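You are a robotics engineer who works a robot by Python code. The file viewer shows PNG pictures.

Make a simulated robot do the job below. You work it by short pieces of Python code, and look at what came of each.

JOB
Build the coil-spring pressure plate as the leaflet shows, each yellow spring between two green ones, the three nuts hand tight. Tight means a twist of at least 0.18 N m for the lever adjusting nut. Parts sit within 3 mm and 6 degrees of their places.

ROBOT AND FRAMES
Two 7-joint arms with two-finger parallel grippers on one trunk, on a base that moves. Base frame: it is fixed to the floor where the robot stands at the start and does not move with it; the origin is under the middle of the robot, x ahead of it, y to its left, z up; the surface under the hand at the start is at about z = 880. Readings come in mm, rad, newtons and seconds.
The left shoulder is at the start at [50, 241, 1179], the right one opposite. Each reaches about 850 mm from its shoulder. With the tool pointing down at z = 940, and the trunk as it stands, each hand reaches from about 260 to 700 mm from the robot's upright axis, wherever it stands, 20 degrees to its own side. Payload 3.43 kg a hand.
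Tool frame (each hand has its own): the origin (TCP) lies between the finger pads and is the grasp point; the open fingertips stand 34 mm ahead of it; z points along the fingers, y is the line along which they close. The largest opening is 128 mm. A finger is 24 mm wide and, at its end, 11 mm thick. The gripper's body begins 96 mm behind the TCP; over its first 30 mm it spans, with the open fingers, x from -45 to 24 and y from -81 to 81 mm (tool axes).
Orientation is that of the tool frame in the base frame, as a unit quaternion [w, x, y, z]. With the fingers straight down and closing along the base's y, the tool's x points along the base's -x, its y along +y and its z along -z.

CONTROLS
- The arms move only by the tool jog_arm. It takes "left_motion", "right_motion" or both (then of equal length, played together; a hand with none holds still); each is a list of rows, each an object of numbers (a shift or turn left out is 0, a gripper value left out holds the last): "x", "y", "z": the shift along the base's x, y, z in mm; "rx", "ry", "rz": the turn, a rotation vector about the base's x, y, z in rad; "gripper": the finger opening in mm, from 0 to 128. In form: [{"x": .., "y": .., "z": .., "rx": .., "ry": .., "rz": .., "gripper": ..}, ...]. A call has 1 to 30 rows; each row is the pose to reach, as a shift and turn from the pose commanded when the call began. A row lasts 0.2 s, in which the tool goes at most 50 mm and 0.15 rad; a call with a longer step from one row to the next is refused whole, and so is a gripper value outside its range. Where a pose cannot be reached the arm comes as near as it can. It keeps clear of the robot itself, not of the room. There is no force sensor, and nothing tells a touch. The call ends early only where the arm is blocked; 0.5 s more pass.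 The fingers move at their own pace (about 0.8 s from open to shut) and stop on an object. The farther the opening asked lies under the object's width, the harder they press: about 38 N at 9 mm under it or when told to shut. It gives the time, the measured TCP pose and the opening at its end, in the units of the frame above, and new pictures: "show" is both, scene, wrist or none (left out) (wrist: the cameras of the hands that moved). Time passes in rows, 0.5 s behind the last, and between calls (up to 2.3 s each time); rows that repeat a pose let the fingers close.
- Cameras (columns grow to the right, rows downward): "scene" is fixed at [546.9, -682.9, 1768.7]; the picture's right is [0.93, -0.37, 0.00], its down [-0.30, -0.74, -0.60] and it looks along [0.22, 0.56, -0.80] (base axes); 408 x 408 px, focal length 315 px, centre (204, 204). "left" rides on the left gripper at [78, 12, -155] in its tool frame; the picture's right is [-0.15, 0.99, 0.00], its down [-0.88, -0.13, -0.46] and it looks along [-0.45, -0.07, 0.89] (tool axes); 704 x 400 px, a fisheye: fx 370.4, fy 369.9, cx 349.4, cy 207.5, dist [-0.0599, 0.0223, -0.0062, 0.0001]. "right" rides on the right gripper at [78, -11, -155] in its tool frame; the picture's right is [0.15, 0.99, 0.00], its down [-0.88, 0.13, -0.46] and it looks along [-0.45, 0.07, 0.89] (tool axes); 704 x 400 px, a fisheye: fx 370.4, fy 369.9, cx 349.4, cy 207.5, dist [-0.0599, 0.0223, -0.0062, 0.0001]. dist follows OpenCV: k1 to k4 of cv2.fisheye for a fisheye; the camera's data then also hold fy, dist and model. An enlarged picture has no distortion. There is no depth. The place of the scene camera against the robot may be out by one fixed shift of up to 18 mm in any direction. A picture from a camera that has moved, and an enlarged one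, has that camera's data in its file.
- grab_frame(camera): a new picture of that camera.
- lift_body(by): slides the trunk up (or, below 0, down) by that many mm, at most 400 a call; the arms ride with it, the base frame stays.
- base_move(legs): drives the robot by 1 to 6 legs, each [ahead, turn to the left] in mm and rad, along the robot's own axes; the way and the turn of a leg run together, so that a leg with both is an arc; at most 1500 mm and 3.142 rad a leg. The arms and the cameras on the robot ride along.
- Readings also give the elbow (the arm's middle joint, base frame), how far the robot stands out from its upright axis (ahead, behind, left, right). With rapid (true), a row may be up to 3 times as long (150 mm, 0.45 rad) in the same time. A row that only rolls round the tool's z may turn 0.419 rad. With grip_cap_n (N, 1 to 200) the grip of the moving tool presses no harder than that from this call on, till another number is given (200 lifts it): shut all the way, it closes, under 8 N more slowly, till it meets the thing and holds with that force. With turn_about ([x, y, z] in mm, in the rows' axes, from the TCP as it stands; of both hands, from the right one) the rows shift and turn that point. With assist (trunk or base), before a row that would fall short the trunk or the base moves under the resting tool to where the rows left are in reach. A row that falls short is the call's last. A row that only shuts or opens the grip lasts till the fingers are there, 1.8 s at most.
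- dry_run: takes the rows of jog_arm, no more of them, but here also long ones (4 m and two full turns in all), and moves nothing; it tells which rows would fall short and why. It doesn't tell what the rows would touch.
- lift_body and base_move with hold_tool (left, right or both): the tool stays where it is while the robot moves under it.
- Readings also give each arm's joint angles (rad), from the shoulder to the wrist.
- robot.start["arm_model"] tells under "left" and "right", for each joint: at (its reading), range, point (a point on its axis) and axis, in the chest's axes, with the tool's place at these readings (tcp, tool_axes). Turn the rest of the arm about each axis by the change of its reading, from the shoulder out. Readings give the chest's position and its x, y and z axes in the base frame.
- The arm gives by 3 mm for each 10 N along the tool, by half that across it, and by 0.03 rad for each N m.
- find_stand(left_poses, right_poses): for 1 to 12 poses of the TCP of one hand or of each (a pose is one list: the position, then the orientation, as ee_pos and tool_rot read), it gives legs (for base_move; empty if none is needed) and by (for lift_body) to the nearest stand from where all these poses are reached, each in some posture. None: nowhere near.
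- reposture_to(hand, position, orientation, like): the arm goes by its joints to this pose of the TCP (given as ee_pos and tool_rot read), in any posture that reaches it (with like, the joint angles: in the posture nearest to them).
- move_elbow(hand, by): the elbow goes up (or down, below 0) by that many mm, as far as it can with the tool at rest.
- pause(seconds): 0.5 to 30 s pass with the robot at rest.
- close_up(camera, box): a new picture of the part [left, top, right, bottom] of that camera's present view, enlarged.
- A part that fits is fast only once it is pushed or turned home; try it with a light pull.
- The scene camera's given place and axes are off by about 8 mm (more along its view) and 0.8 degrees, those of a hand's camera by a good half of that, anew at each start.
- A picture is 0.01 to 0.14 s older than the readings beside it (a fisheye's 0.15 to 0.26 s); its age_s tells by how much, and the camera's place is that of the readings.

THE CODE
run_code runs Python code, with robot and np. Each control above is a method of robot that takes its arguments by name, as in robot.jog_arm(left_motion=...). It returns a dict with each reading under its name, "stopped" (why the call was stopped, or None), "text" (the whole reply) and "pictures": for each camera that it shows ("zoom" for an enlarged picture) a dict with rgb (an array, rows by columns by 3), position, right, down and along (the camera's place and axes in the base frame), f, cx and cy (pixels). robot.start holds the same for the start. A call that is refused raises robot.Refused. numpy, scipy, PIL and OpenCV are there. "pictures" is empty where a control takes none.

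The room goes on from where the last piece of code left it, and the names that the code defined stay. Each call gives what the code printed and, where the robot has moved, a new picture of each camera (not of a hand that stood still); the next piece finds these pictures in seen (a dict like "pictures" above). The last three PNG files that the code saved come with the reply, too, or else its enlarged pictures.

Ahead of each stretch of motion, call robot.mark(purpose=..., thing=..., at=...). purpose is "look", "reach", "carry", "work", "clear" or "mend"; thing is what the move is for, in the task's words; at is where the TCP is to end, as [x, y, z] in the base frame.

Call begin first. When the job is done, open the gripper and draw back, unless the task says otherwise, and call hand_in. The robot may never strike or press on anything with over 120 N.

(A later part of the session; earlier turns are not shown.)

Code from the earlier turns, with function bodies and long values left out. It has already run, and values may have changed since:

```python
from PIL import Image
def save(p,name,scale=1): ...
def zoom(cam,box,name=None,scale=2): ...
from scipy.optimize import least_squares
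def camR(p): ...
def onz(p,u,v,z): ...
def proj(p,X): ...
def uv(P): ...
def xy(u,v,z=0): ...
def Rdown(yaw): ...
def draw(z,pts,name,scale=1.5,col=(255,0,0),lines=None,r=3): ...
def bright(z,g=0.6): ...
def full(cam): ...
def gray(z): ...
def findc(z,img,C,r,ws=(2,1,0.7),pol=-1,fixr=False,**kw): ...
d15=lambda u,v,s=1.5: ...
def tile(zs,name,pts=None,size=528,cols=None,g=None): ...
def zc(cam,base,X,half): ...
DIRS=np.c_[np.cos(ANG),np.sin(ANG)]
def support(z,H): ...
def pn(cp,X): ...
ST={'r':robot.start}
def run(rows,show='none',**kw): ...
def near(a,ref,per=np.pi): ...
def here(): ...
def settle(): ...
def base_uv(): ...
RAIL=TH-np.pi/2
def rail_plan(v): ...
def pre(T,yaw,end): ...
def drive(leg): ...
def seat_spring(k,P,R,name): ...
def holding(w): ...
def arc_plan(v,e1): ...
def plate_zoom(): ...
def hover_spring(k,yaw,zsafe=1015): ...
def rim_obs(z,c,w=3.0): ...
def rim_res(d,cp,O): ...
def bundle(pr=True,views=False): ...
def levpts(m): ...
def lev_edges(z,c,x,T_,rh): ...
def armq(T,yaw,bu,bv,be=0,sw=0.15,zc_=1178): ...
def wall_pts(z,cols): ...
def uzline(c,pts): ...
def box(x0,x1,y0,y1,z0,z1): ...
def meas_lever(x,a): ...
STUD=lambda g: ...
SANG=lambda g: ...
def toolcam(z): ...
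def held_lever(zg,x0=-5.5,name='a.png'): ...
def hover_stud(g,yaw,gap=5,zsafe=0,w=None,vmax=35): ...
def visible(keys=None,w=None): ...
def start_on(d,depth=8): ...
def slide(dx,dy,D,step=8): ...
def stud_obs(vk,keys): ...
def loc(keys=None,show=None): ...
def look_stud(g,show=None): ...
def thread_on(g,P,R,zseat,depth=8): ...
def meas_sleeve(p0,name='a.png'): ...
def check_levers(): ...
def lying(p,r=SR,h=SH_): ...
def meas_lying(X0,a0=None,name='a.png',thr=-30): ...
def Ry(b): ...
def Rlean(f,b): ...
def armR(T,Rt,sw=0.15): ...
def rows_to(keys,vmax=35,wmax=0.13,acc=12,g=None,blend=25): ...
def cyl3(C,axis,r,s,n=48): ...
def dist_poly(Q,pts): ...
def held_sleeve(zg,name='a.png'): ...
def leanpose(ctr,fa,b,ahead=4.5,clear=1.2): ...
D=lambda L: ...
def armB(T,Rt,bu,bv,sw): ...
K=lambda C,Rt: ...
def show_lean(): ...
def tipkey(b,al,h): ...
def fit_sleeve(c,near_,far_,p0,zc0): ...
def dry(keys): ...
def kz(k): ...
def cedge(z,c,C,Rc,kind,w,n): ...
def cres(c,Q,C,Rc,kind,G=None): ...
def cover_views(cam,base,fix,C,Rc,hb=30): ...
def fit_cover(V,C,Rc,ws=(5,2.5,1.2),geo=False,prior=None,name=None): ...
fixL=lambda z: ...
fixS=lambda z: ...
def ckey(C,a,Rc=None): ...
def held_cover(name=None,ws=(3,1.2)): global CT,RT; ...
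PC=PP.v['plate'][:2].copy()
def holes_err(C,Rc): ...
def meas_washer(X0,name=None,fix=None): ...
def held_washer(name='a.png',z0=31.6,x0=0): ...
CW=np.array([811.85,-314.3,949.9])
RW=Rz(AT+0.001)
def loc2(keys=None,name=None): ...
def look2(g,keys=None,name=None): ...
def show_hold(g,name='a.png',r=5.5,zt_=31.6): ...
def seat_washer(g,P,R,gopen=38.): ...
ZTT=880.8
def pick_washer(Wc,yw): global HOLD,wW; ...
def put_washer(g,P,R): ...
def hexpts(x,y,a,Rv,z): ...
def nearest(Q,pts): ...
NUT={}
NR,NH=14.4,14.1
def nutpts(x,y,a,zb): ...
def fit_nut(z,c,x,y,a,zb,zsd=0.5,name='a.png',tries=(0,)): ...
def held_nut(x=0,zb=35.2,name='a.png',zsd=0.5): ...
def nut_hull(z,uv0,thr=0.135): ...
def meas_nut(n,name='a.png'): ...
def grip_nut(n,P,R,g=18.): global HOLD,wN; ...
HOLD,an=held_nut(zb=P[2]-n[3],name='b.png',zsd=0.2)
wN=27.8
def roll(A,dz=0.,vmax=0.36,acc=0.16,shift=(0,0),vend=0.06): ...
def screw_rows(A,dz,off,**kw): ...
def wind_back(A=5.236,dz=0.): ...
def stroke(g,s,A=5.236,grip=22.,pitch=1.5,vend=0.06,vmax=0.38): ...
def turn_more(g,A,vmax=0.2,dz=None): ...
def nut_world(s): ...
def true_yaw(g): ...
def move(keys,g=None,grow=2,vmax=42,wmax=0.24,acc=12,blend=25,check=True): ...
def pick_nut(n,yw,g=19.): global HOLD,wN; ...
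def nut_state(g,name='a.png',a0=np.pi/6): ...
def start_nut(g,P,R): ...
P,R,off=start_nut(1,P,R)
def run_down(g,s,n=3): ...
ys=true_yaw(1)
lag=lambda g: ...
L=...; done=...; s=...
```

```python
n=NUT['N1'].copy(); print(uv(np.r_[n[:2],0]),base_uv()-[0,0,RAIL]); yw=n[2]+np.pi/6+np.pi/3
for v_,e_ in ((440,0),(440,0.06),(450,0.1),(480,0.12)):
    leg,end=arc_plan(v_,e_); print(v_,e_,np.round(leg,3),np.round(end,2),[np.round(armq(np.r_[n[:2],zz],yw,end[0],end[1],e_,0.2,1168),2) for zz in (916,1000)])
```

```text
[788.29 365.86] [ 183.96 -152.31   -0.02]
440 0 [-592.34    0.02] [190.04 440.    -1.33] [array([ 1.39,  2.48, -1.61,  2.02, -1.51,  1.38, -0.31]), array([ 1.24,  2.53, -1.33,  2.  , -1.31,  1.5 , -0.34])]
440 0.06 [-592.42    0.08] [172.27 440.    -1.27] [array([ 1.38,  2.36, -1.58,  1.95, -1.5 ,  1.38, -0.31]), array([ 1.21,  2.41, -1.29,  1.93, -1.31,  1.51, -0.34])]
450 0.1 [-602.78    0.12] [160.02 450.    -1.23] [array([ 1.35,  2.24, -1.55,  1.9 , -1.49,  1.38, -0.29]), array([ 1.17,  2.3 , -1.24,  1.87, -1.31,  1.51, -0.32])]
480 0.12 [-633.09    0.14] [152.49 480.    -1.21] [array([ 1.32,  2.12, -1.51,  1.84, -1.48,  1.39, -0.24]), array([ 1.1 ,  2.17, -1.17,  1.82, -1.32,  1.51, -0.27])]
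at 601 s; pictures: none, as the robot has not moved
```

```python
y_1=true_yaw(1)
robot.mark(purpose='clear',thing='lever adjusting nut',at=[float(a) for a in s['P']+[0,0,36]])
run([dict(gripper=42.)]); P,R=here(); y0=ST['yaw']
leg,end=arc_plan(440,0.05); Tn=np.r_[n[:2],985]; T0,yw0=pre(Tn,yw,end); print(leg,uv(T0),yw0,y0)
move([(P+[0,0,37],y0),(np.r_[T0[:2]*0.75+P[:2]*0.25,1024],y0+0.75*(yw0-y0)),(T0,yw0)],wmax=0.145,blend=18)
robot.mark(purpose='reach',thing='lever adjusting nut',at=[float(a) for a in Tn])
drive(leg); ST['yaw']=yw; settle(); P,R=here(); n=meas_nut(n); print('in tool',R.T@(np.r_[n[:2],n[3]]-P))
```

```text
cover [-18.21  90.79  37.94] ang -1.363 n [   2.28   -6.66 -999.98] [('i', 56, 0.04), ('o', 34, 0.05), ('i', 108, 0.06), ('o', 68, 0.06)]
t 601.8 P [722.4, -335.9, 985.8] q [-0.005, 0.543, 0.84, 0.003] w 42.3 j [0.611, 1.621, -0.431, 2.023, -1.447, 1.724, -2.503] elb [766.4, -43.7, 1175.9] chest [215.3, -103.8, 1160.1] stop None
here [ 721.99 -335.19  986.54] cam [ 0.42 -0.77  1.24] fk [-0.69  1.38 -0.57] ee [ 0.27 -0.61 -0.67] tilt [ 7.71  5.18 -0.01] yaw -1.1477
[-592.2518300820495, 0.07032454922664262] [ 790.36 -269.2 ] 1.906960630109452 -1.15
26 rows [(92, 966), (90, 989), (84, 990), (79, 990), (76, 990), (75, 990), (77, 990), (80, 990), (86, 990), (93, 990), (101, 990), (110, 990), (120, 990), (131, 990), (141, 990), (153, 990), (164, 990), (176, 989), (188, 983), (200, 976), (213, 969), (224, 963), (232, 958), (238, 954), (242, 952), (244, 951)]
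t 607.4 P [829.8, -71.9, 984.5] q [0.003, 0.815, -0.579, 0.006] w 42.3 j [0.899, 2.505, -1.316, 1.958, -1.124, 1.213, -0.443] elb [620.2, 120.7, 1314.3] chest [216.0, -105.5, 1162.1] stop None
t 610.6 P [683.4, 532.4, 984.9] q [0.003, 0.83, -0.558, 0.007] w 42.3 j [0.899, 2.506, -1.316, 1.96, -1.122, 1.213, -0.443] elb [457.7, 714.0, 1312.9] chest [70.5, 467.7, 1162.1] stop None
base [180.09 437.36   0.03] None
here [684.06 530.9  984.96] cam [ 0.9   0.42 -0.57] fk [-0.48 -0.61  0.16] ee [-0.42  0.19  0.41] tilt [-10.13  -6.08  -0.01] yaw 1.9566
nut [678.66 543.09   0.4  880.94] res 0.53 1.2
in tool [-14.53   0.62 103.86]
at 611 s; pictures: scene, right, left, a.png
```

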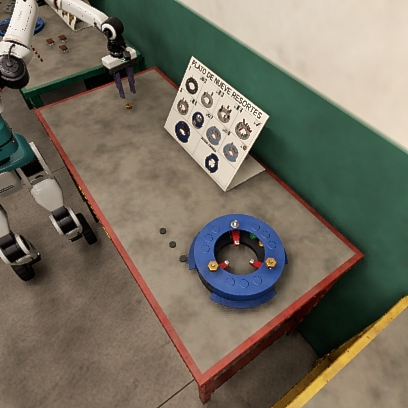

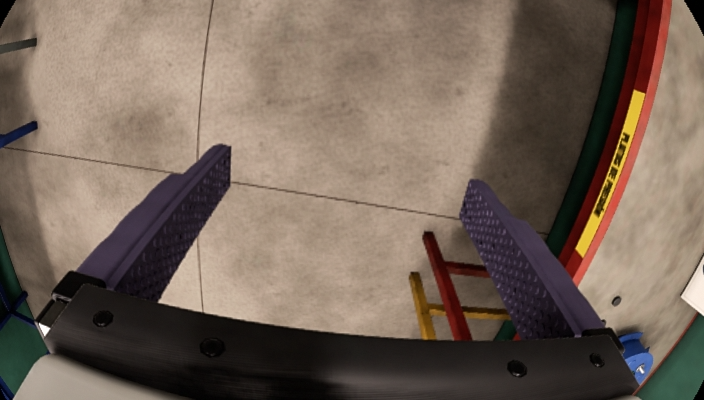

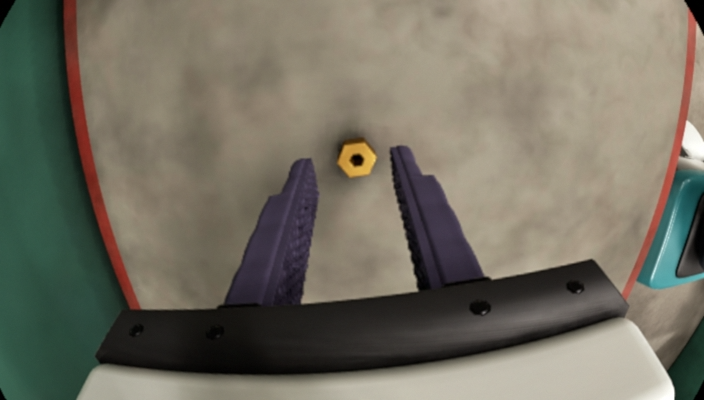

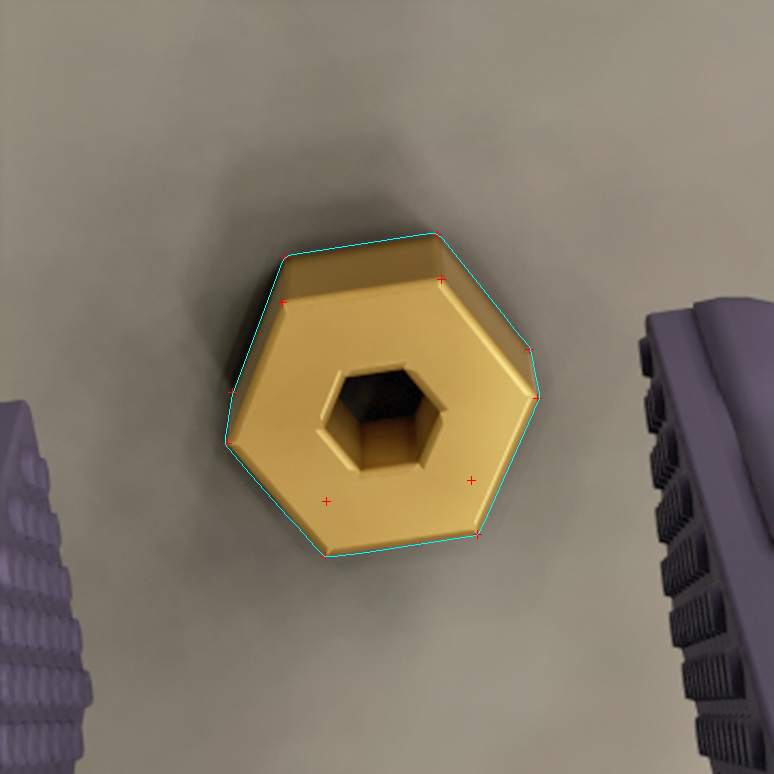

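```python
yw=near(n[2]+np.pi/6,yw,np.pi/3); T=np.r_[n[:2],ZTT+35.4]
rows=rows_to([(T+[0,0,36],Rdown(yw)),(T+[0,0,17],Rdown(yw))],vmax=22,acc=8,blend=10)
t=robot.dry_run(left_motion=rows+[dict(rows[-1],z=rows[-1]['z']-17)])['text']; print(t); assert t.startswith('every row is in reach')
run(rows); settle(); P,R=here(); n=meas_nut(n,None); P,R=pick_nut(n,yw); ST['yaw']=yw
y0=yw; yw=4.55; X=STUD(0); Tt=X+[0,0,22]-Rdown(yw)@HOLD
leg,end=rail_plan(-80); T0,yw0=pre(Tt,yw,end); print(leg,end,uv(T0),yw0)
print(armq(Tt,yw,end[0],end[1],end[2]-RAIL,0.15,1165))
robot.mark(purpose='carry',thing='lever adjusting nut',at=[float(a) for a in Tt])
move([(P+[0,0,35],y0),(np.r_[T0[:2]*0.6+P[:2]*0.4,1005],y0+0.6*(yw0-y0)),(T0,yw0)],wmax=0.14,vmax=36,acc=10,blend=20); holding(wN)
drive(leg); holding(wN); ST['yaw']=yw; settle(); P,R=look2(0,name='c.png'); z=zoom('left',[295,125,415,245]); fit_nut(z,toolcam(z),HOLD[0],0,np.pi/6,HOLD[2]-NH,zsd=0.1,name='a.png')
```

```text
every row is in reach
t 612.4 P [678.2, 543.0, 934.4] q [0.001, 0.831, -0.556, 0.001] w 42.3 j [0.911, 2.468, -1.471, 1.995, -1.208, 1.077, -0.421] elb [467.0, 715.0, 1305.0] chest [71.6, 465.9, 1162.4] stop None
here [677.91 542.81 934.92] cam [-0.2   0.31  0.72] fk [-0.32 -0.39 -0.67] ee [ 0.53  0.08 -0.05] tilt [ 0.08 -1.81 -0.  ] yaw 1.9617
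nut [679.14 542.85   0.4  882.61] res 0.65 9.06
t 614.7 P [679.5, 542.5, 915.1] q [0.001, 0.834, -0.552, 0.0] w 24.5 j [0.911, 2.435, -1.52, 1.986, -1.234, 1.028, -0.403] elb [477.1, 711.3, 1301.7] chest [71.6, 465.8, 1162.4] stop None
here [679.58 543.26 915.15] cam [0.41 1.5  0.13] fk [-0.47 -0.63 -0.15] ee [ 0.06 -0.86  0.02] tilt [-0.17  1.01 -0.  ] yaw 1.9733
nut [-0.29  0.01  0.52 20.22] res 1.3 9.86
HOLD [-0.29  0.   34.32]
[515.2492332667061, -0.0401209561226988] [187.38 -80.    -1.34] [767.22 117.41] 4.590120956122698
[ 0.38  1.85 -0.34  1.61 -1.31  1.61  2.69]
24 rows [(869, 892), (867, 912), (856, 921), (844, 925), (831, 930), (818, 935), (805, 940), (792, 944), (779, 949), (767, 954), (754, 958), (741, 963), (728, 968), (715, 972), (702, 975), (690, 977), (677, 980), (664, 982), (651, 985), (640, 987), (631, 989), (625, 990), (621, 991), (620, 991)]
t 620.6 P [716.8, 297.0, 1025.5] q [0.001, 0.748, 0.663, 0.002] w 24.5 j [-0.056, 2.358, -0.504, 1.613, -0.71, 1.136, 2.398] elb [542.9, 516.6, 1372.2] chest [71.3, 466.5, 1161.9] stop None
t 623.9 P [837.2, -224.4, 1026.3] q [0.001, 0.763, 0.647, 0.002] w 24.5 j [-0.058, 2.358, -0.504, 1.613, -0.71, 1.138, 2.398] elb [672.1, 0.3, 1371.7] chest [199.8, -29.3, 1161.7] stop None
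base [187.03 -76.14  -0.01] None
here [ 837.45 -225.18 1026.06] cam [ 0.32 -0.53  0.18] fk [-0.1  -0.23 -0.58] ee [-0.22  0.75  0.4 ] tilt [ 0.11 -4.74  0.  ] yaw -1.7341

loc2 pts 0 res [] edges 153 0.07 n [ 0.88 -0.3  -0.2  -0.05  0.39  0.28] P [ 838.61 -226.02 1026.06] tilt [ 0.07 -4.35  0.  ]
to stud top [  0.44  -1.37 -22.57] in tool axes [-1.3   0.56 22.57] yaw -1.734
nut [-0.49 -0.04  0.51 20.27] res 0.45 13.18
at 624 s; pictures: scene, right, left, b.png, c.png, a.png
```

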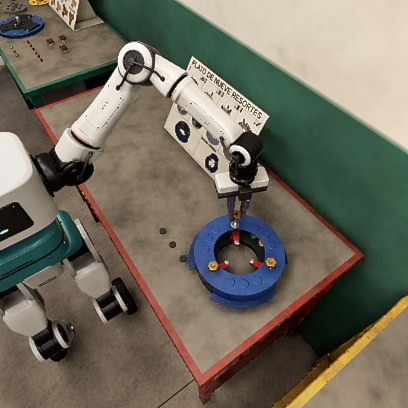

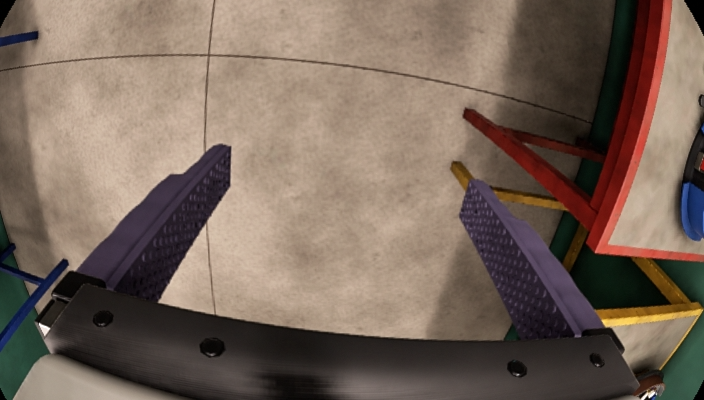

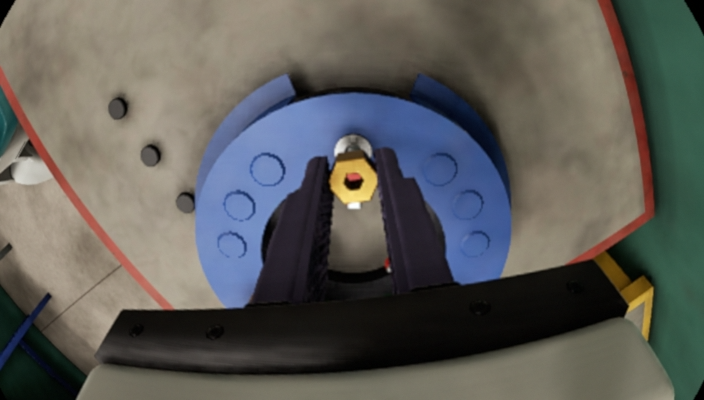

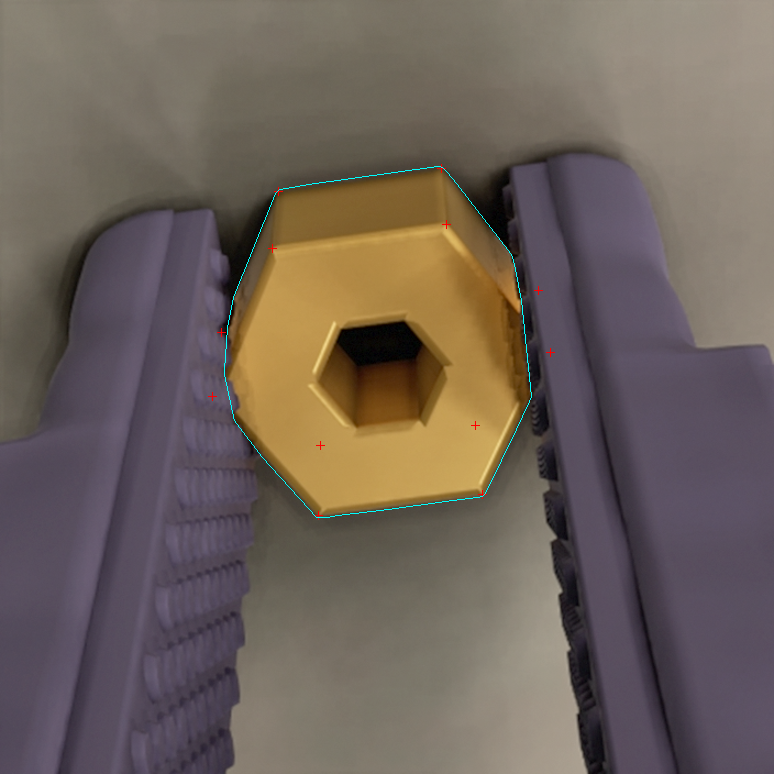

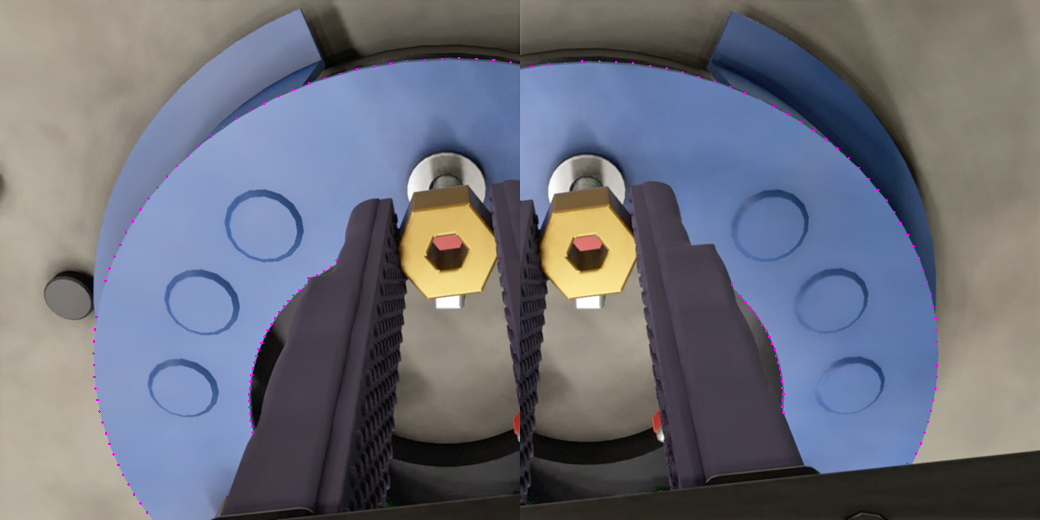

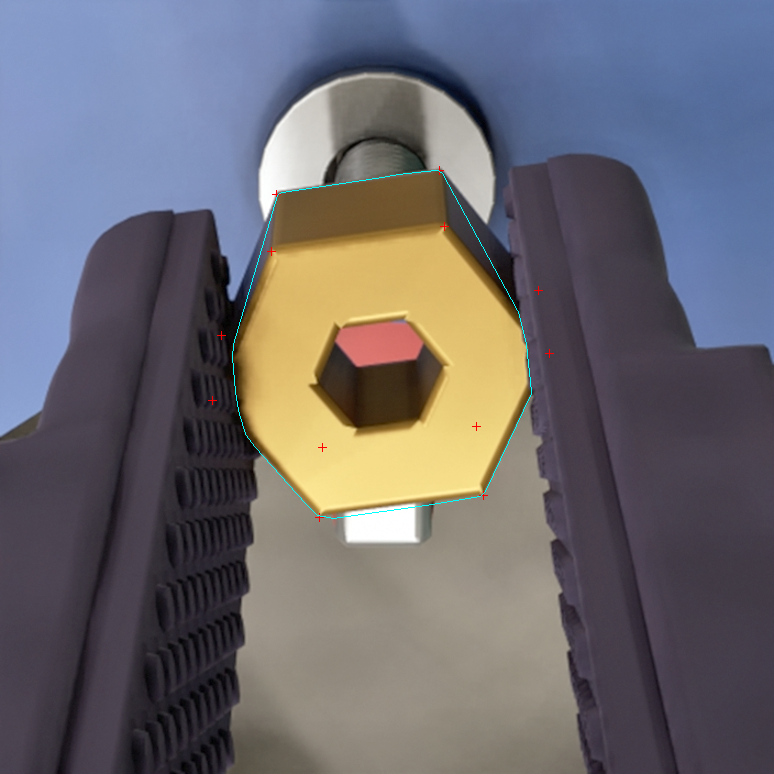

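```python
HOLD[0]=-0.4; yw=4.68; T=X+[0,0,4.5]-Rdown(yw)@(HOLD+[0.35,0,0])
run(rows_to([(T+[0,0,7],Rdown(yw)),(T,Rdown(yw))],vmax=10,wmax=0.1,acc=4,blend=3)); ST['yaw']=yw; settle(); P,R=look2(0)
P,R,off=start_nut(0,P,R)
rows=screw_rows(-5.236,0,off); t=robot.dry_run(left_motion=rows)['text']; print(t); assert t.startswith('every row is in reach')
run(rows); ST['yaw']-=5.236; settle(); s=nut_state(0)
```

```text
t 625.6 P [837.9, -226.6, 1006.0] q [0.0, 0.717, 0.697, 0.003] w 24.5 j [-0.103, 2.361, -0.52, 1.625, -0.688, 1.077, 2.517] elb [671.1, -10.5, 1371.2] chest [199.8, -29.5, 1161.7] stop None
here [ 837.54 -226.64 1007.5 ] cam [0.2  0.12 0.98] fk [-0.38 -0.33  0.25] ee [ 0.18  0.2  -1.23] tilt [ 1.94 -2.38  0.  ] yaw -1.6036

loc2 pts 0 res [] edges 137 0.06 n [ 0.91 -0.36 -0.45 -0.19 -1.17  0.29] P [ 838.86 -226.91 1008.04] tilt [ 1.76 -3.55  0.  ]
to stud top [ 0.18 -0.42 -4.54] in tool axes [-0.43  0.18  4.54] yaw -1.603
t 627.9 P [837.2, -227.5, 993.7] q [0.0, 0.718, 0.696, 0.002] w 24.5 j [-0.131, 2.342, -0.518, 1.63, -0.698, 1.042, 2.524] elb [677.7, -16.3, 1369.3] chest [198.5, -29.4, 1161.1] stop None
here [ 837.65 -227.88  993.33] cam [ 1.3  -0.65  0.7 ] fk [-0.76  0.12 -1.13] ee [-0.54  0.54  0.43] tilt [ 1.53 -1.46  0.  ] yaw -1.6003

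loc2 pts 0 res [] edges 128 0.06 n [-0.1   0.92 -0.3  -0.05 -0.42 -0.09] P [ 838.92 -227.62  993.73] tilt [ 1.48 -1.88  0.  ]
to stud top [0.18 0.29 9.76] in tool axes [ 0.31  0.18 -9.76] yaw -1.6
nut bottom 959.4041651681193
every row is in reach
t 632.2 P [838.4, -227.4, 991.3] q [-0.002, 0.275, 0.961, -0.001] w 24.5 j [0.401, 1.817, -0.428, 1.628, -1.342, 1.545, -2.403] elb [735.1, 57.0, 1233.1] chest [198.5, -29.6, 1161.0] stop None
here [ 837.85 -227.6   991.35] cam [ 0.75 -0.58  0.41] fk [-1.13  0.37 -0.42] ee [0.37 0.21 0.01] tilt [-0.62  0.64 -0.  ] yaw -0.5586

loc2 pts 0 res [] edges 263 0.06 n [ 0.44  0.75  0.56 -1.4   0.47  0.15] P [ 838.97 -227.64  992.36] tilt [-2.01  1.1   0.  ]
stud in tool [-0.45 -0.07 23.2 ] (pred [-0.17  0.11 23.2 ] e 0.04 ) proud -2.56 nut bottom 957.63 turn -0.003 dy 0.0 res 0.08 tips 958.4 w 24.5
at 633 s; pictures: scene, left, a.png
```

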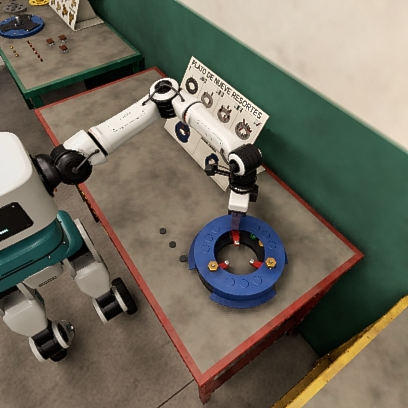

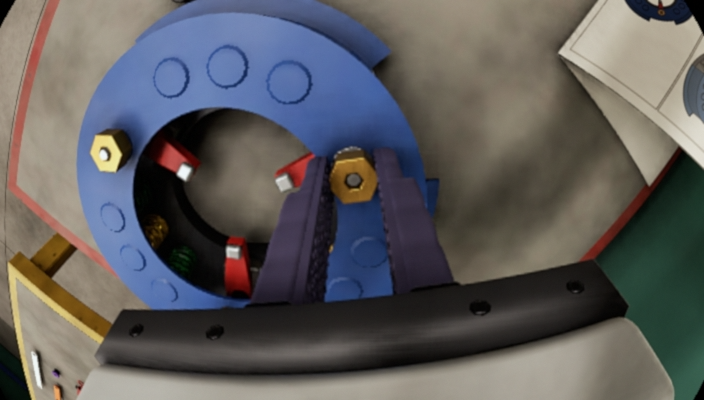

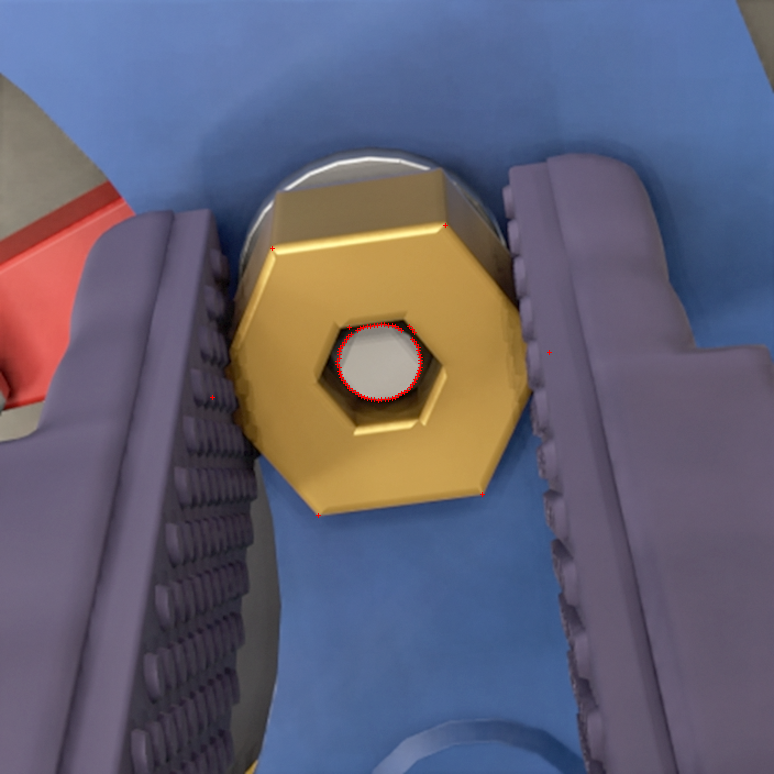

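```python
t=robot.dry_run(left_motion=roll(5.236,1.0))['text']; print(t); assert t.startswith('every row is in reach')
robot.mark(purpose='work',thing='lever adjusting nut',at=[float(a) for a in s['P']])
s=run_down(0,s)
```

```text
every row is in reach
t 636.7 P [837.5, -228.3, 989.6] q [0.0, 0.718, 0.696, 0.001] w 38.4 j [-0.113, 2.316, -0.508, 1.634, -0.737, 1.056, 2.55] elb [682.2, -8.8, 1360.7] chest [198.8, -31.2, 1162.2] stop None
here [ 837.49 -228.16  990.56] cam [1.3  0.92 0.69] fk [-1.32 -1.04  0.19] ee [ 0.03  0.12 -0.89] tilt [ 1.58  0.34 -0.  ] yaw -1.6066

loc2 pts 0 res [] edges 119 0.06 n [ 0.21 -0.72 -0.71 -0.45  0.22  0.11] P [ 838.97 -228.03  990.58] tilt [ 1.13  0.56 -0.  ]
stud in tool [-0.05  0.17 21.41] (pred [ 0.34  0.18 21.41] e 0.08 ) proud -2.81 nut bottom 957.88 turn -0.006 dy 0.04 res 0.14 tips 956.6 w 38.4
t 641.5 P [837.1, -227.4, 991.2] q [0.0, 0.274, 0.962, -0.002] w 24.4 j [0.421, 1.813, -0.443, 1.632, -1.347, 1.541, -2.402] elb [737.8, 56.8, 1231.1] chest [198.5, -31.1, 1162.2] stop None
here [ 838.16 -228.36  991.35] cam [2.43 0.07 0.13] fk [-1.19 -1.04 -0.05] ee [-1.24  0.97 -0.08] tilt [-4.36 -1.43  0.01] yaw -0.5593

loc2 pts 0 res [] edges 264 0.06 n [-0.88  0.44 -0.02 -1.15 -0.18 -0.19] P [ 839.72 -228.05  991.53] tilt [-5.51 -1.61  0.01]
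stud in tool [ 0.51 -0.07 22.36] (pred [ 0.78  0.09 22.36] e 0.05 ) proud -1.27 nut bottom 956.34 turn -0.004 dy -0.01 res 0.06 tips 957.5 w 24.4
t 646.0 P [837.4, -228.2, 989.7] q [0.0, 0.717, 0.698, 0.0] w 38.7 j [-0.087, 2.285, -0.494, 1.632, -0.784, 1.077, 2.58] elb [684.8, -3.4, 1354.0] chest [198.8, -31.2, 1162.2] stop None
here [ 837.77 -228.83  990.2 ] cam [ 0.77 -0.57 -0.04] fk [-0.22 -0.32  0.47] ee [-0.55  0.89 -0.43] tilt [-1.04  1.04  0.  ] yaw -1.602

loc2 pts 0 res [] edges 122 0.05 n [ 0.95  1.28  0.14  0.03 -0.61  0.19] P [ 839.59 -228.13  990.29] tilt [-1.01  0.43  0.  ]
stud in tool [ 0.11 -0.51 21.12] (pred [ 0.46 -0.45 21.12] e 0.08 ) proud -1.61 nut bottom 956.68 turn -0.002 dy 0.05 res 0.18 tips 956.3 w 38.7
t 650.9 P [837.5, -228.1, 989.5] q [0.0, 0.274, 0.962, -0.001] w 24.2 j [0.433, 1.813, -0.454, 1.637, -1.351, 1.543, -2.396] elb [737.7, 57.2, 1227.4] chest [198.8, -31.5, 1162.2] stop None
here [ 837.79 -227.99  990.26] cam [1.66 0.84 0.49] fk [-1.19 -0.74  0.2 ] ee [-0.46 -0.11 -0.69] tilt [-3.92 -1.45  0.  ] yaw -0.5563

loc2 pts 0 res [] edges 260 0.06 n [-0.54 -0.48 -0.53 -0.06 -0.27 -0.16] P [ 838.94 -227.65  990.24] tilt [-3.98 -1.72  0.  ]
stud in tool [-0.21 -0.06 21.07] (pred [-0.12  0.14 21.07] e 0.05 ) proud 0.03 nut bottom 955.04 turn 0.006 dy -0.0 res 0.02 tips 956.2 w 24.2
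t 655.4 P [837.5, -227.9, 989.9] q [0.0, 0.717, 0.697, 0.002] w 38.5 j [-0.082, 2.281, -0.49, 1.637, -0.798, 1.084, 2.59] elb [688.3, -1.5, 1353.1] chest [198.7, -31.2, 1162.2] stop None
here [ 837.69 -227.7   990.24] cam [1.6  0.96 0.36] fk [-1.42 -0.92 -0.09] ee [-0.18 -0.04 -0.27] tilt [ 2.75 -3.54  0.  ] yaw -1.6079

loc2 pts 0 res [] edges 121 0.05 n [-0.05 -0.8  -0.17 -0.55  0.22  0.04] P [ 839.21 -227.62  990.48] tilt [ 2.21 -3.32  0.  ]
stud in tool [-0.52  0.02 21.31] (pred [-0.11 -0.12 21.31] e 0.08 ) proud -0.37 nut bottom 955.43 turn -0.004 dy 0.02 res 0.23 tips 956.5 w 38.5
t 660.2 P [837.2, -227.3, 989.1] q [-0.002, 0.274, 0.962, 0.001] w 24.4 j [0.422, 1.805, -0.442, 1.634, -1.358, 1.552, -2.393] elb [736.5, 53.9, 1227.0] chest [198.8, -31.1, 1162.2] stop None
here [ 837.39 -228.27  989.22] cam [ 1.59 -0.35  0.1 ] fk [-1.22 -0.62 -0.04] ee [-0.37  0.97 -0.06] tilt [ 2.13 -1.14  0.  ] yaw -0.5546

loc2 pts 0 res [] edges 259 0.06 n [-0.31  1.04  0.1  -0.1   0.2  -0.01] P [ 838.63 -227.59  989.42] tilt [ 2.02 -0.93  0.  ]
stud in tool [-0.67 -0.04 20.25] (pred [-0.49  0.15 20.25] e 0.05 ) proud 1.21 nut bottom 953.86 turn -0.005 dy -0.0 res 0.03 tips 955.4 w 24.4
t 664.8 P [837.3, -227.7, 988.9] q [-0.001, 0.718, 0.696, 0.0] w 38.6 j [-0.079, 2.271, -0.485, 1.635, -0.806, 1.087, 2.592] elb [691.1, 3.4, 1353.8] chest [198.8, -31.1, 1162.2] stop None
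here [ 837.4  -228.53  989.17] cam [ 1.34 -0.52  0.38] fk [-1.16 -0.37 -0.28] ee [-0.18  0.89 -0.1 ] tilt [ 0.22 -0.44  0.  ] yaw -1.6062

loc2 pts 0 res [] edges 120 0.05 n [ 0.1   0.75 -0.29 -0.09  0.59 -0.02] P [ 838.74 -228.32  989.27] tilt [ 0.13  0.15 -0.  ]
stud in tool [ 0.23  0.3  20.1 ] (pred [ 0.65  0.39 20.1 ] e 0.07 ) proud 0.96 nut bottom 954.11 turn -0.011 dy 0.03 res 0.31 tips 955.3 w 38.6
at 665 s; pictures: scene, left, b.png, a.png
```

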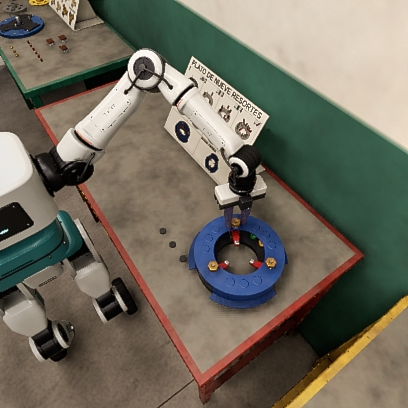

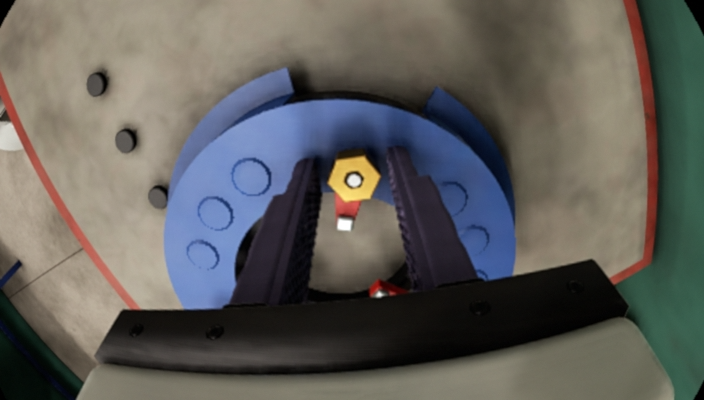

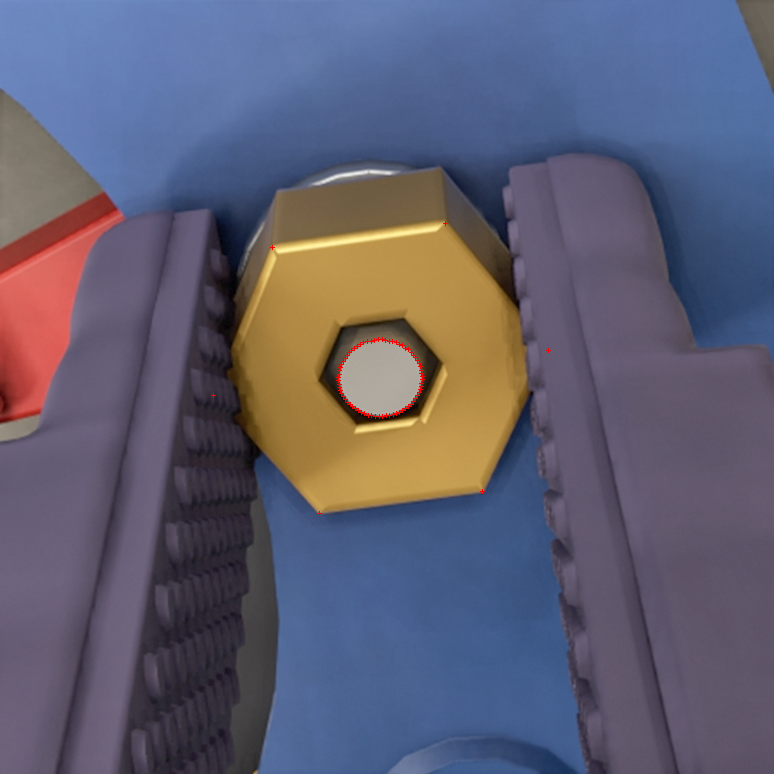

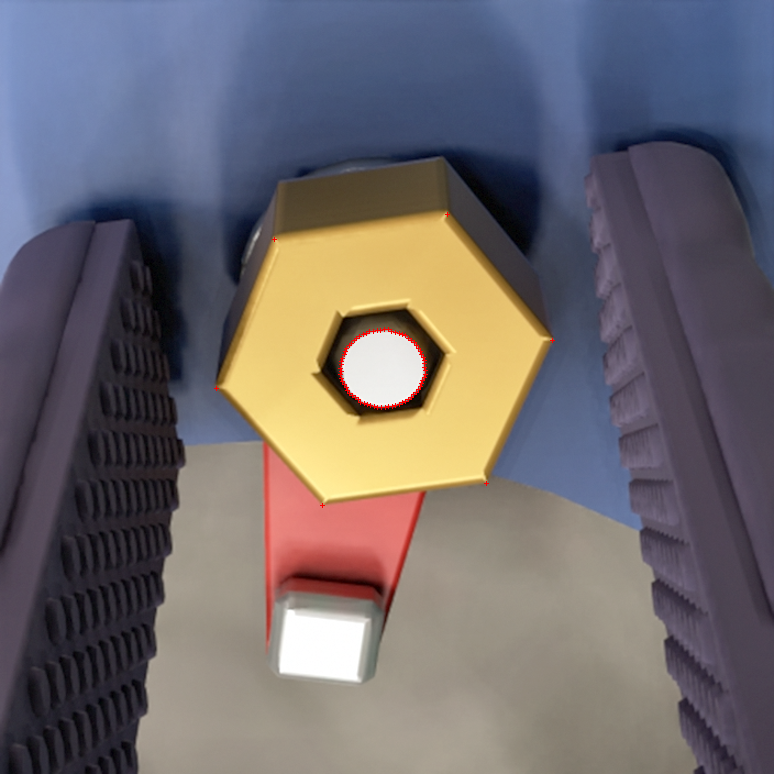

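```python
robot.mark(purpose='work',thing='lever adjusting nut',at=[float(a) for a in s['P']-[0,0,1.1]])
ys=true_yaw(0); print('start',ys)
s=stroke(0,s,A=5.0,grip=17.,vmax=0.32,vend=0.03); done=5.0
L=lag(0); print('turned',done,'lag',L,'=',L/0.03,'N m')
while abs(s['an'])<0.07 and done<5.35:
    s=turn_more(0,0.18,vmax=0.1,dz=0); done+=0.18; L=lag(0); print('turned',done,'lag',L,'=',L/0.03,'N m')
```

```text
cover [-86.92 -23.76  39.33] ang -1.8276 n [   -0.96    -0.02 -1000.  ] [('i', 27, 0.05), ('o', 46, 0.05), ('i', 6, 0.03), ('o', 41, 0.06)]
start -1.6068788473381852
t 670.0 P [837.1, -228.4, 987.2] q [-0.001, 0.15, 0.989, 0.0] w 24.7 j [0.41, 1.812, -0.44, 1.632, -1.351, 1.539, -2.145] elb [738.8, 56.1, 1228.7] chest [199.0, -31.2, 1162.1] stop None
here [ 838.25 -228.93  987.7 ] cam [ 2.3  -0.03 -0.29] fk [-0.97 -0.47  0.73] ee [-1.32  0.5  -0.43] tilt [-1.01  1.39 -0.  ] yaw -0.3055

loc2 pts 0 res [] edges 273 0.06 n [-0.74  0.7   0.76  1.3  -1.03 -0.1 ] P [ 839.96 -228.06  988.19] tilt [0.29 0.37 0.  ]
stud in tool [ 0.56 -0.07 19.02] (pred [ 0.89  0.12 19.02] e 0.03 ) proud 2.31 nut bottom 952.75 turn -0.04 dy -0.0 res 0.02 tips 954.2 w 24.7
cover [  0.81 -90.66  38.26] ang -0.527 n [   -0.49     0.23 -1000.  ] [('i', 105, 0.06), ('o', 79, 0.06), ('i', 56, 0.05), ('o', 32, 0.05)]
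turned 5.0 lag 0.020984145168622348 = 0.699471505620745 N m
t 671.3 P [837.6, -228.8, 987.4] q [-0.001, 0.24, 0.971, -0.001] w 26.7 j [0.419, 1.803, -0.442, 1.628, -1.358, 1.548, -2.33] elb [740.8, 54.6, 1226.8] chest [198.8, -31.2, 1162.2] stop None
here [ 838.46 -228.94  988.27] cam [1.88 0.87 0.4 ] fk [-0.83 -1.01  0.4 ] ee [-1.04  0.14 -0.8 ] tilt [-0.27  0.12  0.  ] yaw -0.4878

loc2 pts 0 res [] edges 265 0.05 n [-0.11 -0.32 -0.38 -0.42 -0.25 -0.05] P [ 840.27 -228.46  988.33] tilt [-0.69 -0.13  0.  ]
stud in tool [ 1.23 -0.08 19.16] (pred [ 1.36  0.18 19.16] e 0.03 ) proud 2.29 nut bottom 952.78 turn -0.22 dy -0.01 res 0.14 tips 954.3 w 26.7
cover [-15.12 -89.14  38.49] ang -0.7092 n [   -0.78    -0.7  -1000.  ] [('i', 101, 0.06), ('o', 74, 0.06), ('i', 56, 0.07), ('o', 33, 0.04)]
turned 5.18 lag 0.016703100062521514 = 0.5567700020840505 N m
at 672 s; pictures: scene, left, b.png, a.png
```

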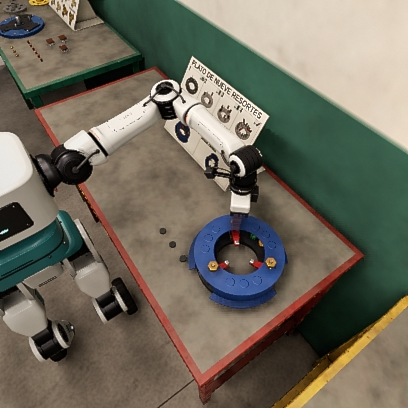

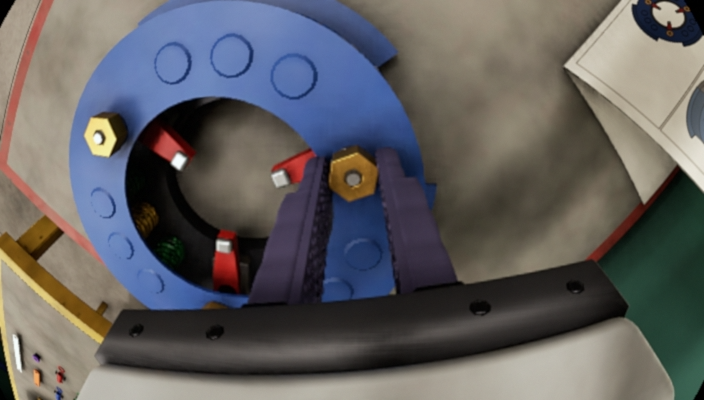

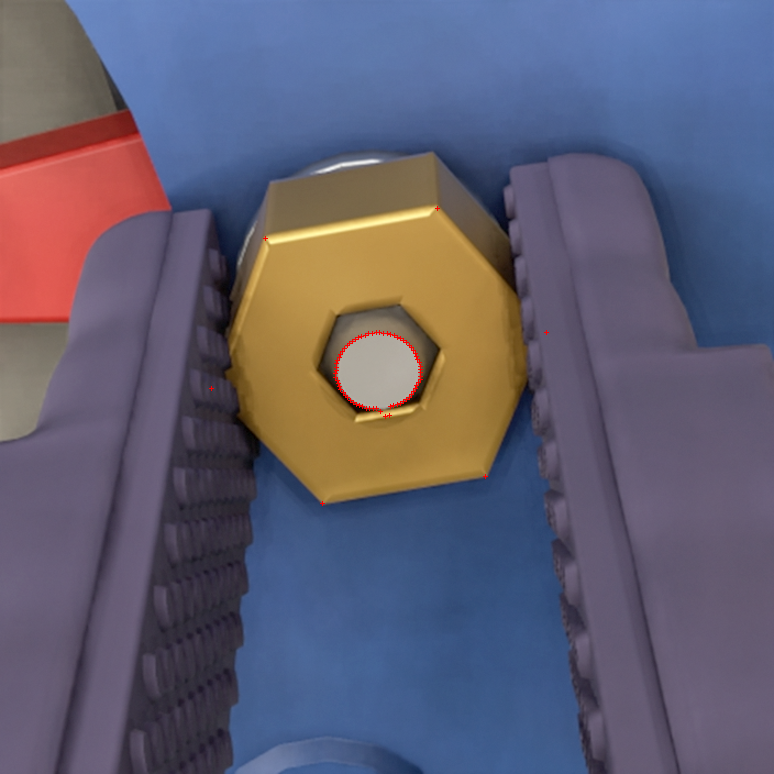

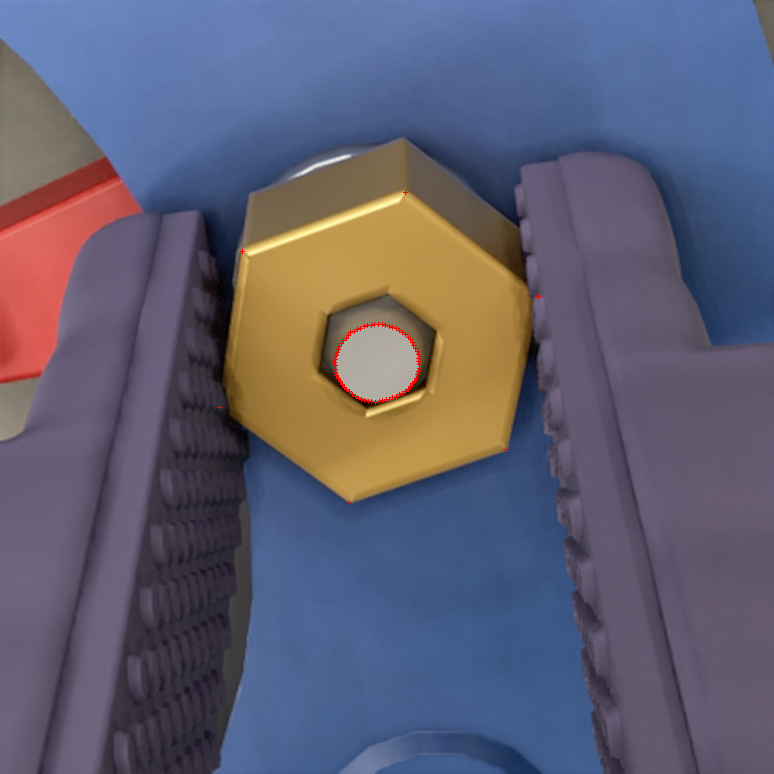

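```python
P=s['P']; y0=ST['yaw']; Te=xy(690,-330,1130)
robot.mark(purpose='clear',thing='lever adjusting nut',at=[float(a) for a in Te])
run([dict(gripper=46.)]); P,R=here()
move([(P+[0,0,50],y0),(Te,y0+0.4)],g=100,grow=3,wmax=0.14,blend=25); settle(); P,R=here()
Sx=full('scene'); VS=cover_views('scene',Sx,fixS,CW,RW); Cs_,Rcs_=fit_cover(VS[:1],CW,RW,prior=lambda C,R:[100*(R@RW.T)[1,0]]); save(bright(VS[0][0],0.65),'a.png',2.2)
z=zc('left',fixL(ST['L']),np.r_[PC,920],150); save(bright(z,0.55),'b.png',1.4)
tile([zc('scene',fixS(Sx),STUD(g)-[0,0,10],14) for g in range(3)],'c.png',size=480,g=0.7)
```

```text
t 672.5 P [837.6, -228.7, 987.3] q [-0.001, 0.245, 0.97, 0.0] w 45.4 j [0.419, 1.803, -0.44, 1.627, -1.358, 1.548, -2.34] elb [739.2, 55.7, 1227.2] chest [198.8, -31.1, 1162.2] stop None
here [ 838.58 -228.71  987.94] cam [ 1.81  1.11 -0.26] fk [-0.65 -1.11  0.83] ee [-1.16  0.   -0.57] tilt [ 0.33  1.17 -0.  ] yaw -0.496
9 rows [(91, 965), (91, 985), (96, 1012), (112, 1035), (130, 1056), (146, 1072), (159, 1084), (168, 1092), (172, 1096)]
t 674.8 P [748.5, -155.4, 1129.7] q [0.0, 0.05, 0.999, 0.0] w 99.8 j [0.714, 2.169, -0.428, 1.897, -1.023, 1.752, -1.859] elb [679.2, 128.1, 1299.9] chest [198.8, -31.2, 1162.2] stop None
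here [ 748.65 -155.29 1130.27] cam [ 1.14  1.36 -0.18] fk [-0.63 -1.27  0.48] ee [-0.52 -0.09 -0.3 ] tilt [-1.54  0.15  0.  ] yaw -0.104
cover [ 811.56 -314.41  950.84] ang -2.9202 n [  -0.98   -0.17 1000.  ] [('i', 151, 0.1), ('o', 160, 0.09)]
at 675 s; pictures: scene, left, a.png, b.png, c.png
```

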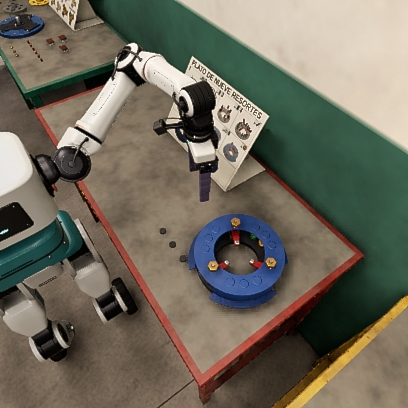

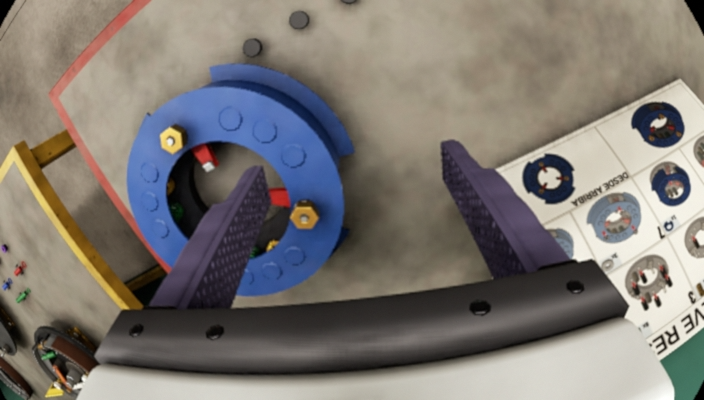

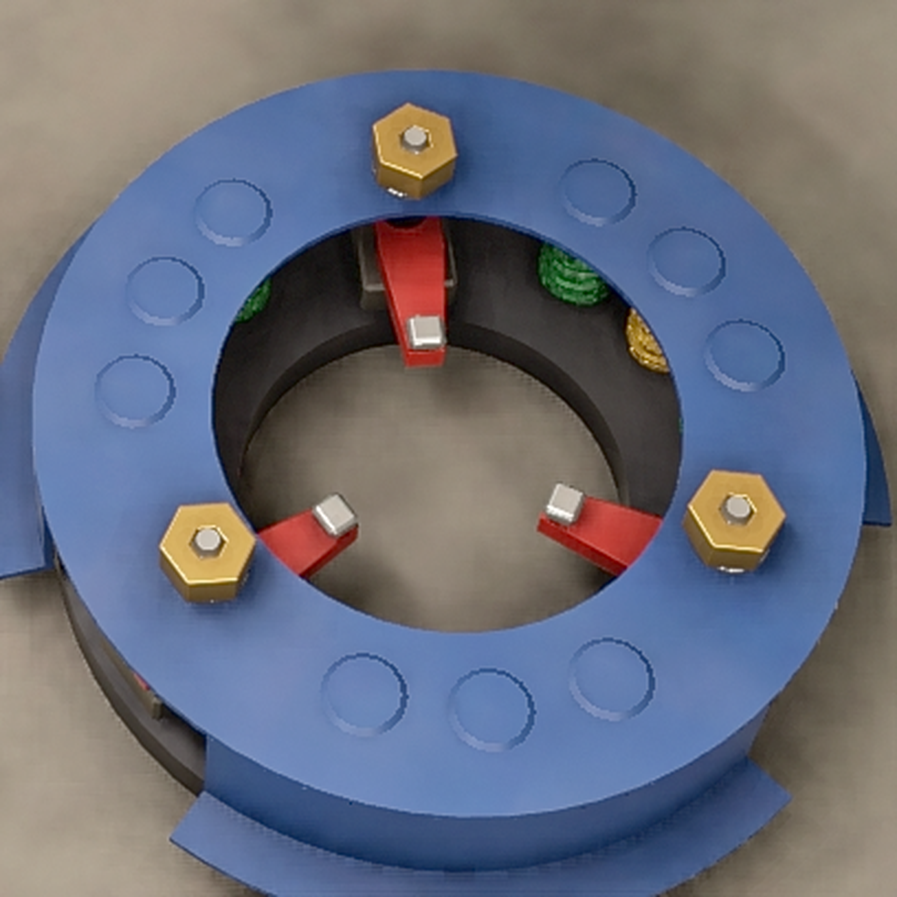

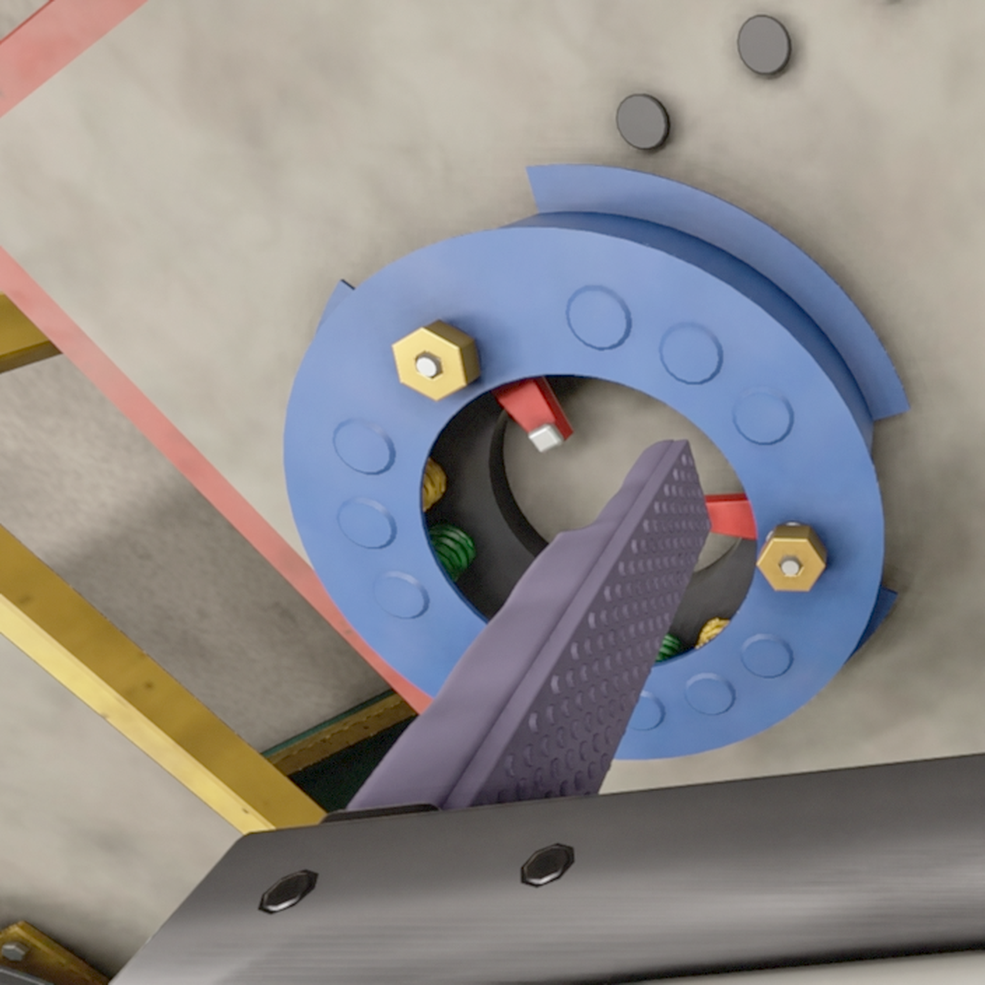

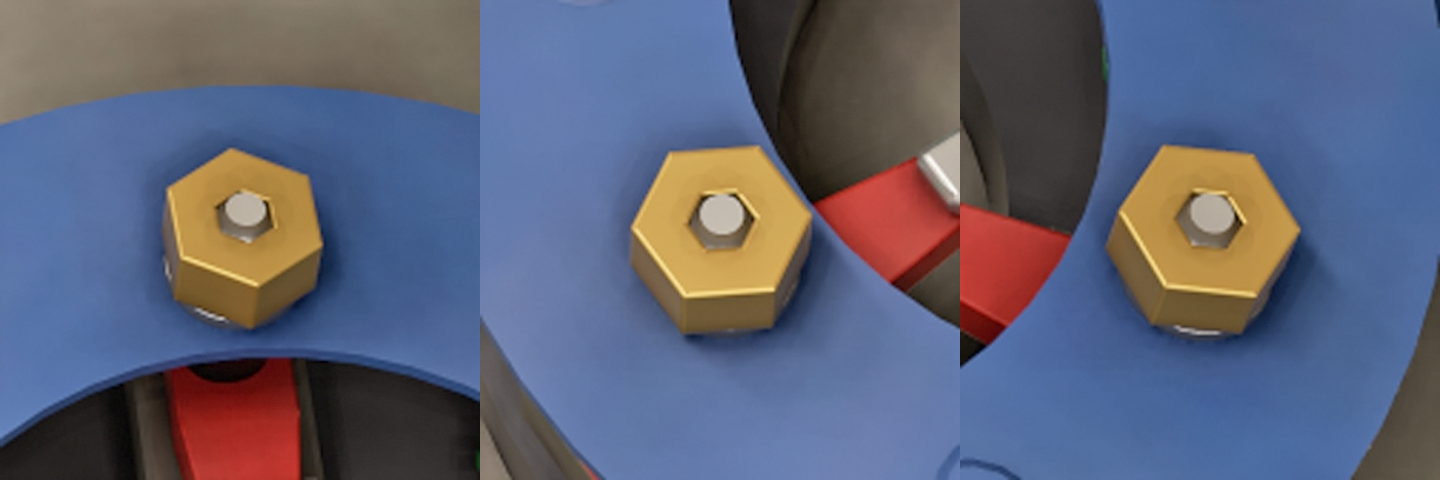

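```python
c=VS[0][1]
for g,p in ((0,(427,329)),(1,(336,513)),(2,(564,502))):
    Q=onz(c,*d15(*p,2.2),930.0); v=Q[:2]-STUD(g)[:2]; print(g,'pad r',round(np.hypot(*(Q[:2]-PC)),1),'off deg',round(np.degrees((np.arctan2(v[1],v[0])-SANG(g))%(2*np.pi)-np.pi),1))
cS=fixS(Sx)
for p in ((162.5,230.5),(172,244),(182.5,258.5)): print(np.round(uv(onz(cS,*p,ZTT+7))))
z=zoom('left',[490,70,704,290]); Image.fromarray(z['rgb']).rotate(150,expand=True).resize((1200,1200)).save('a.png')
save(robot.start['pictures']['scene'],'b.png',2); save(Sx,'c.png',2)
```

```text
0 pad r 42.2 off deg 0.7
1 pad r 42.2 off deg -0.3
2 pad r 42.0 off deg 1.7
[ 583. -277.]
[ 582. -336.]
[ 582. -397.]
at 675 s; pictures: a.png, b.png, c.png
```

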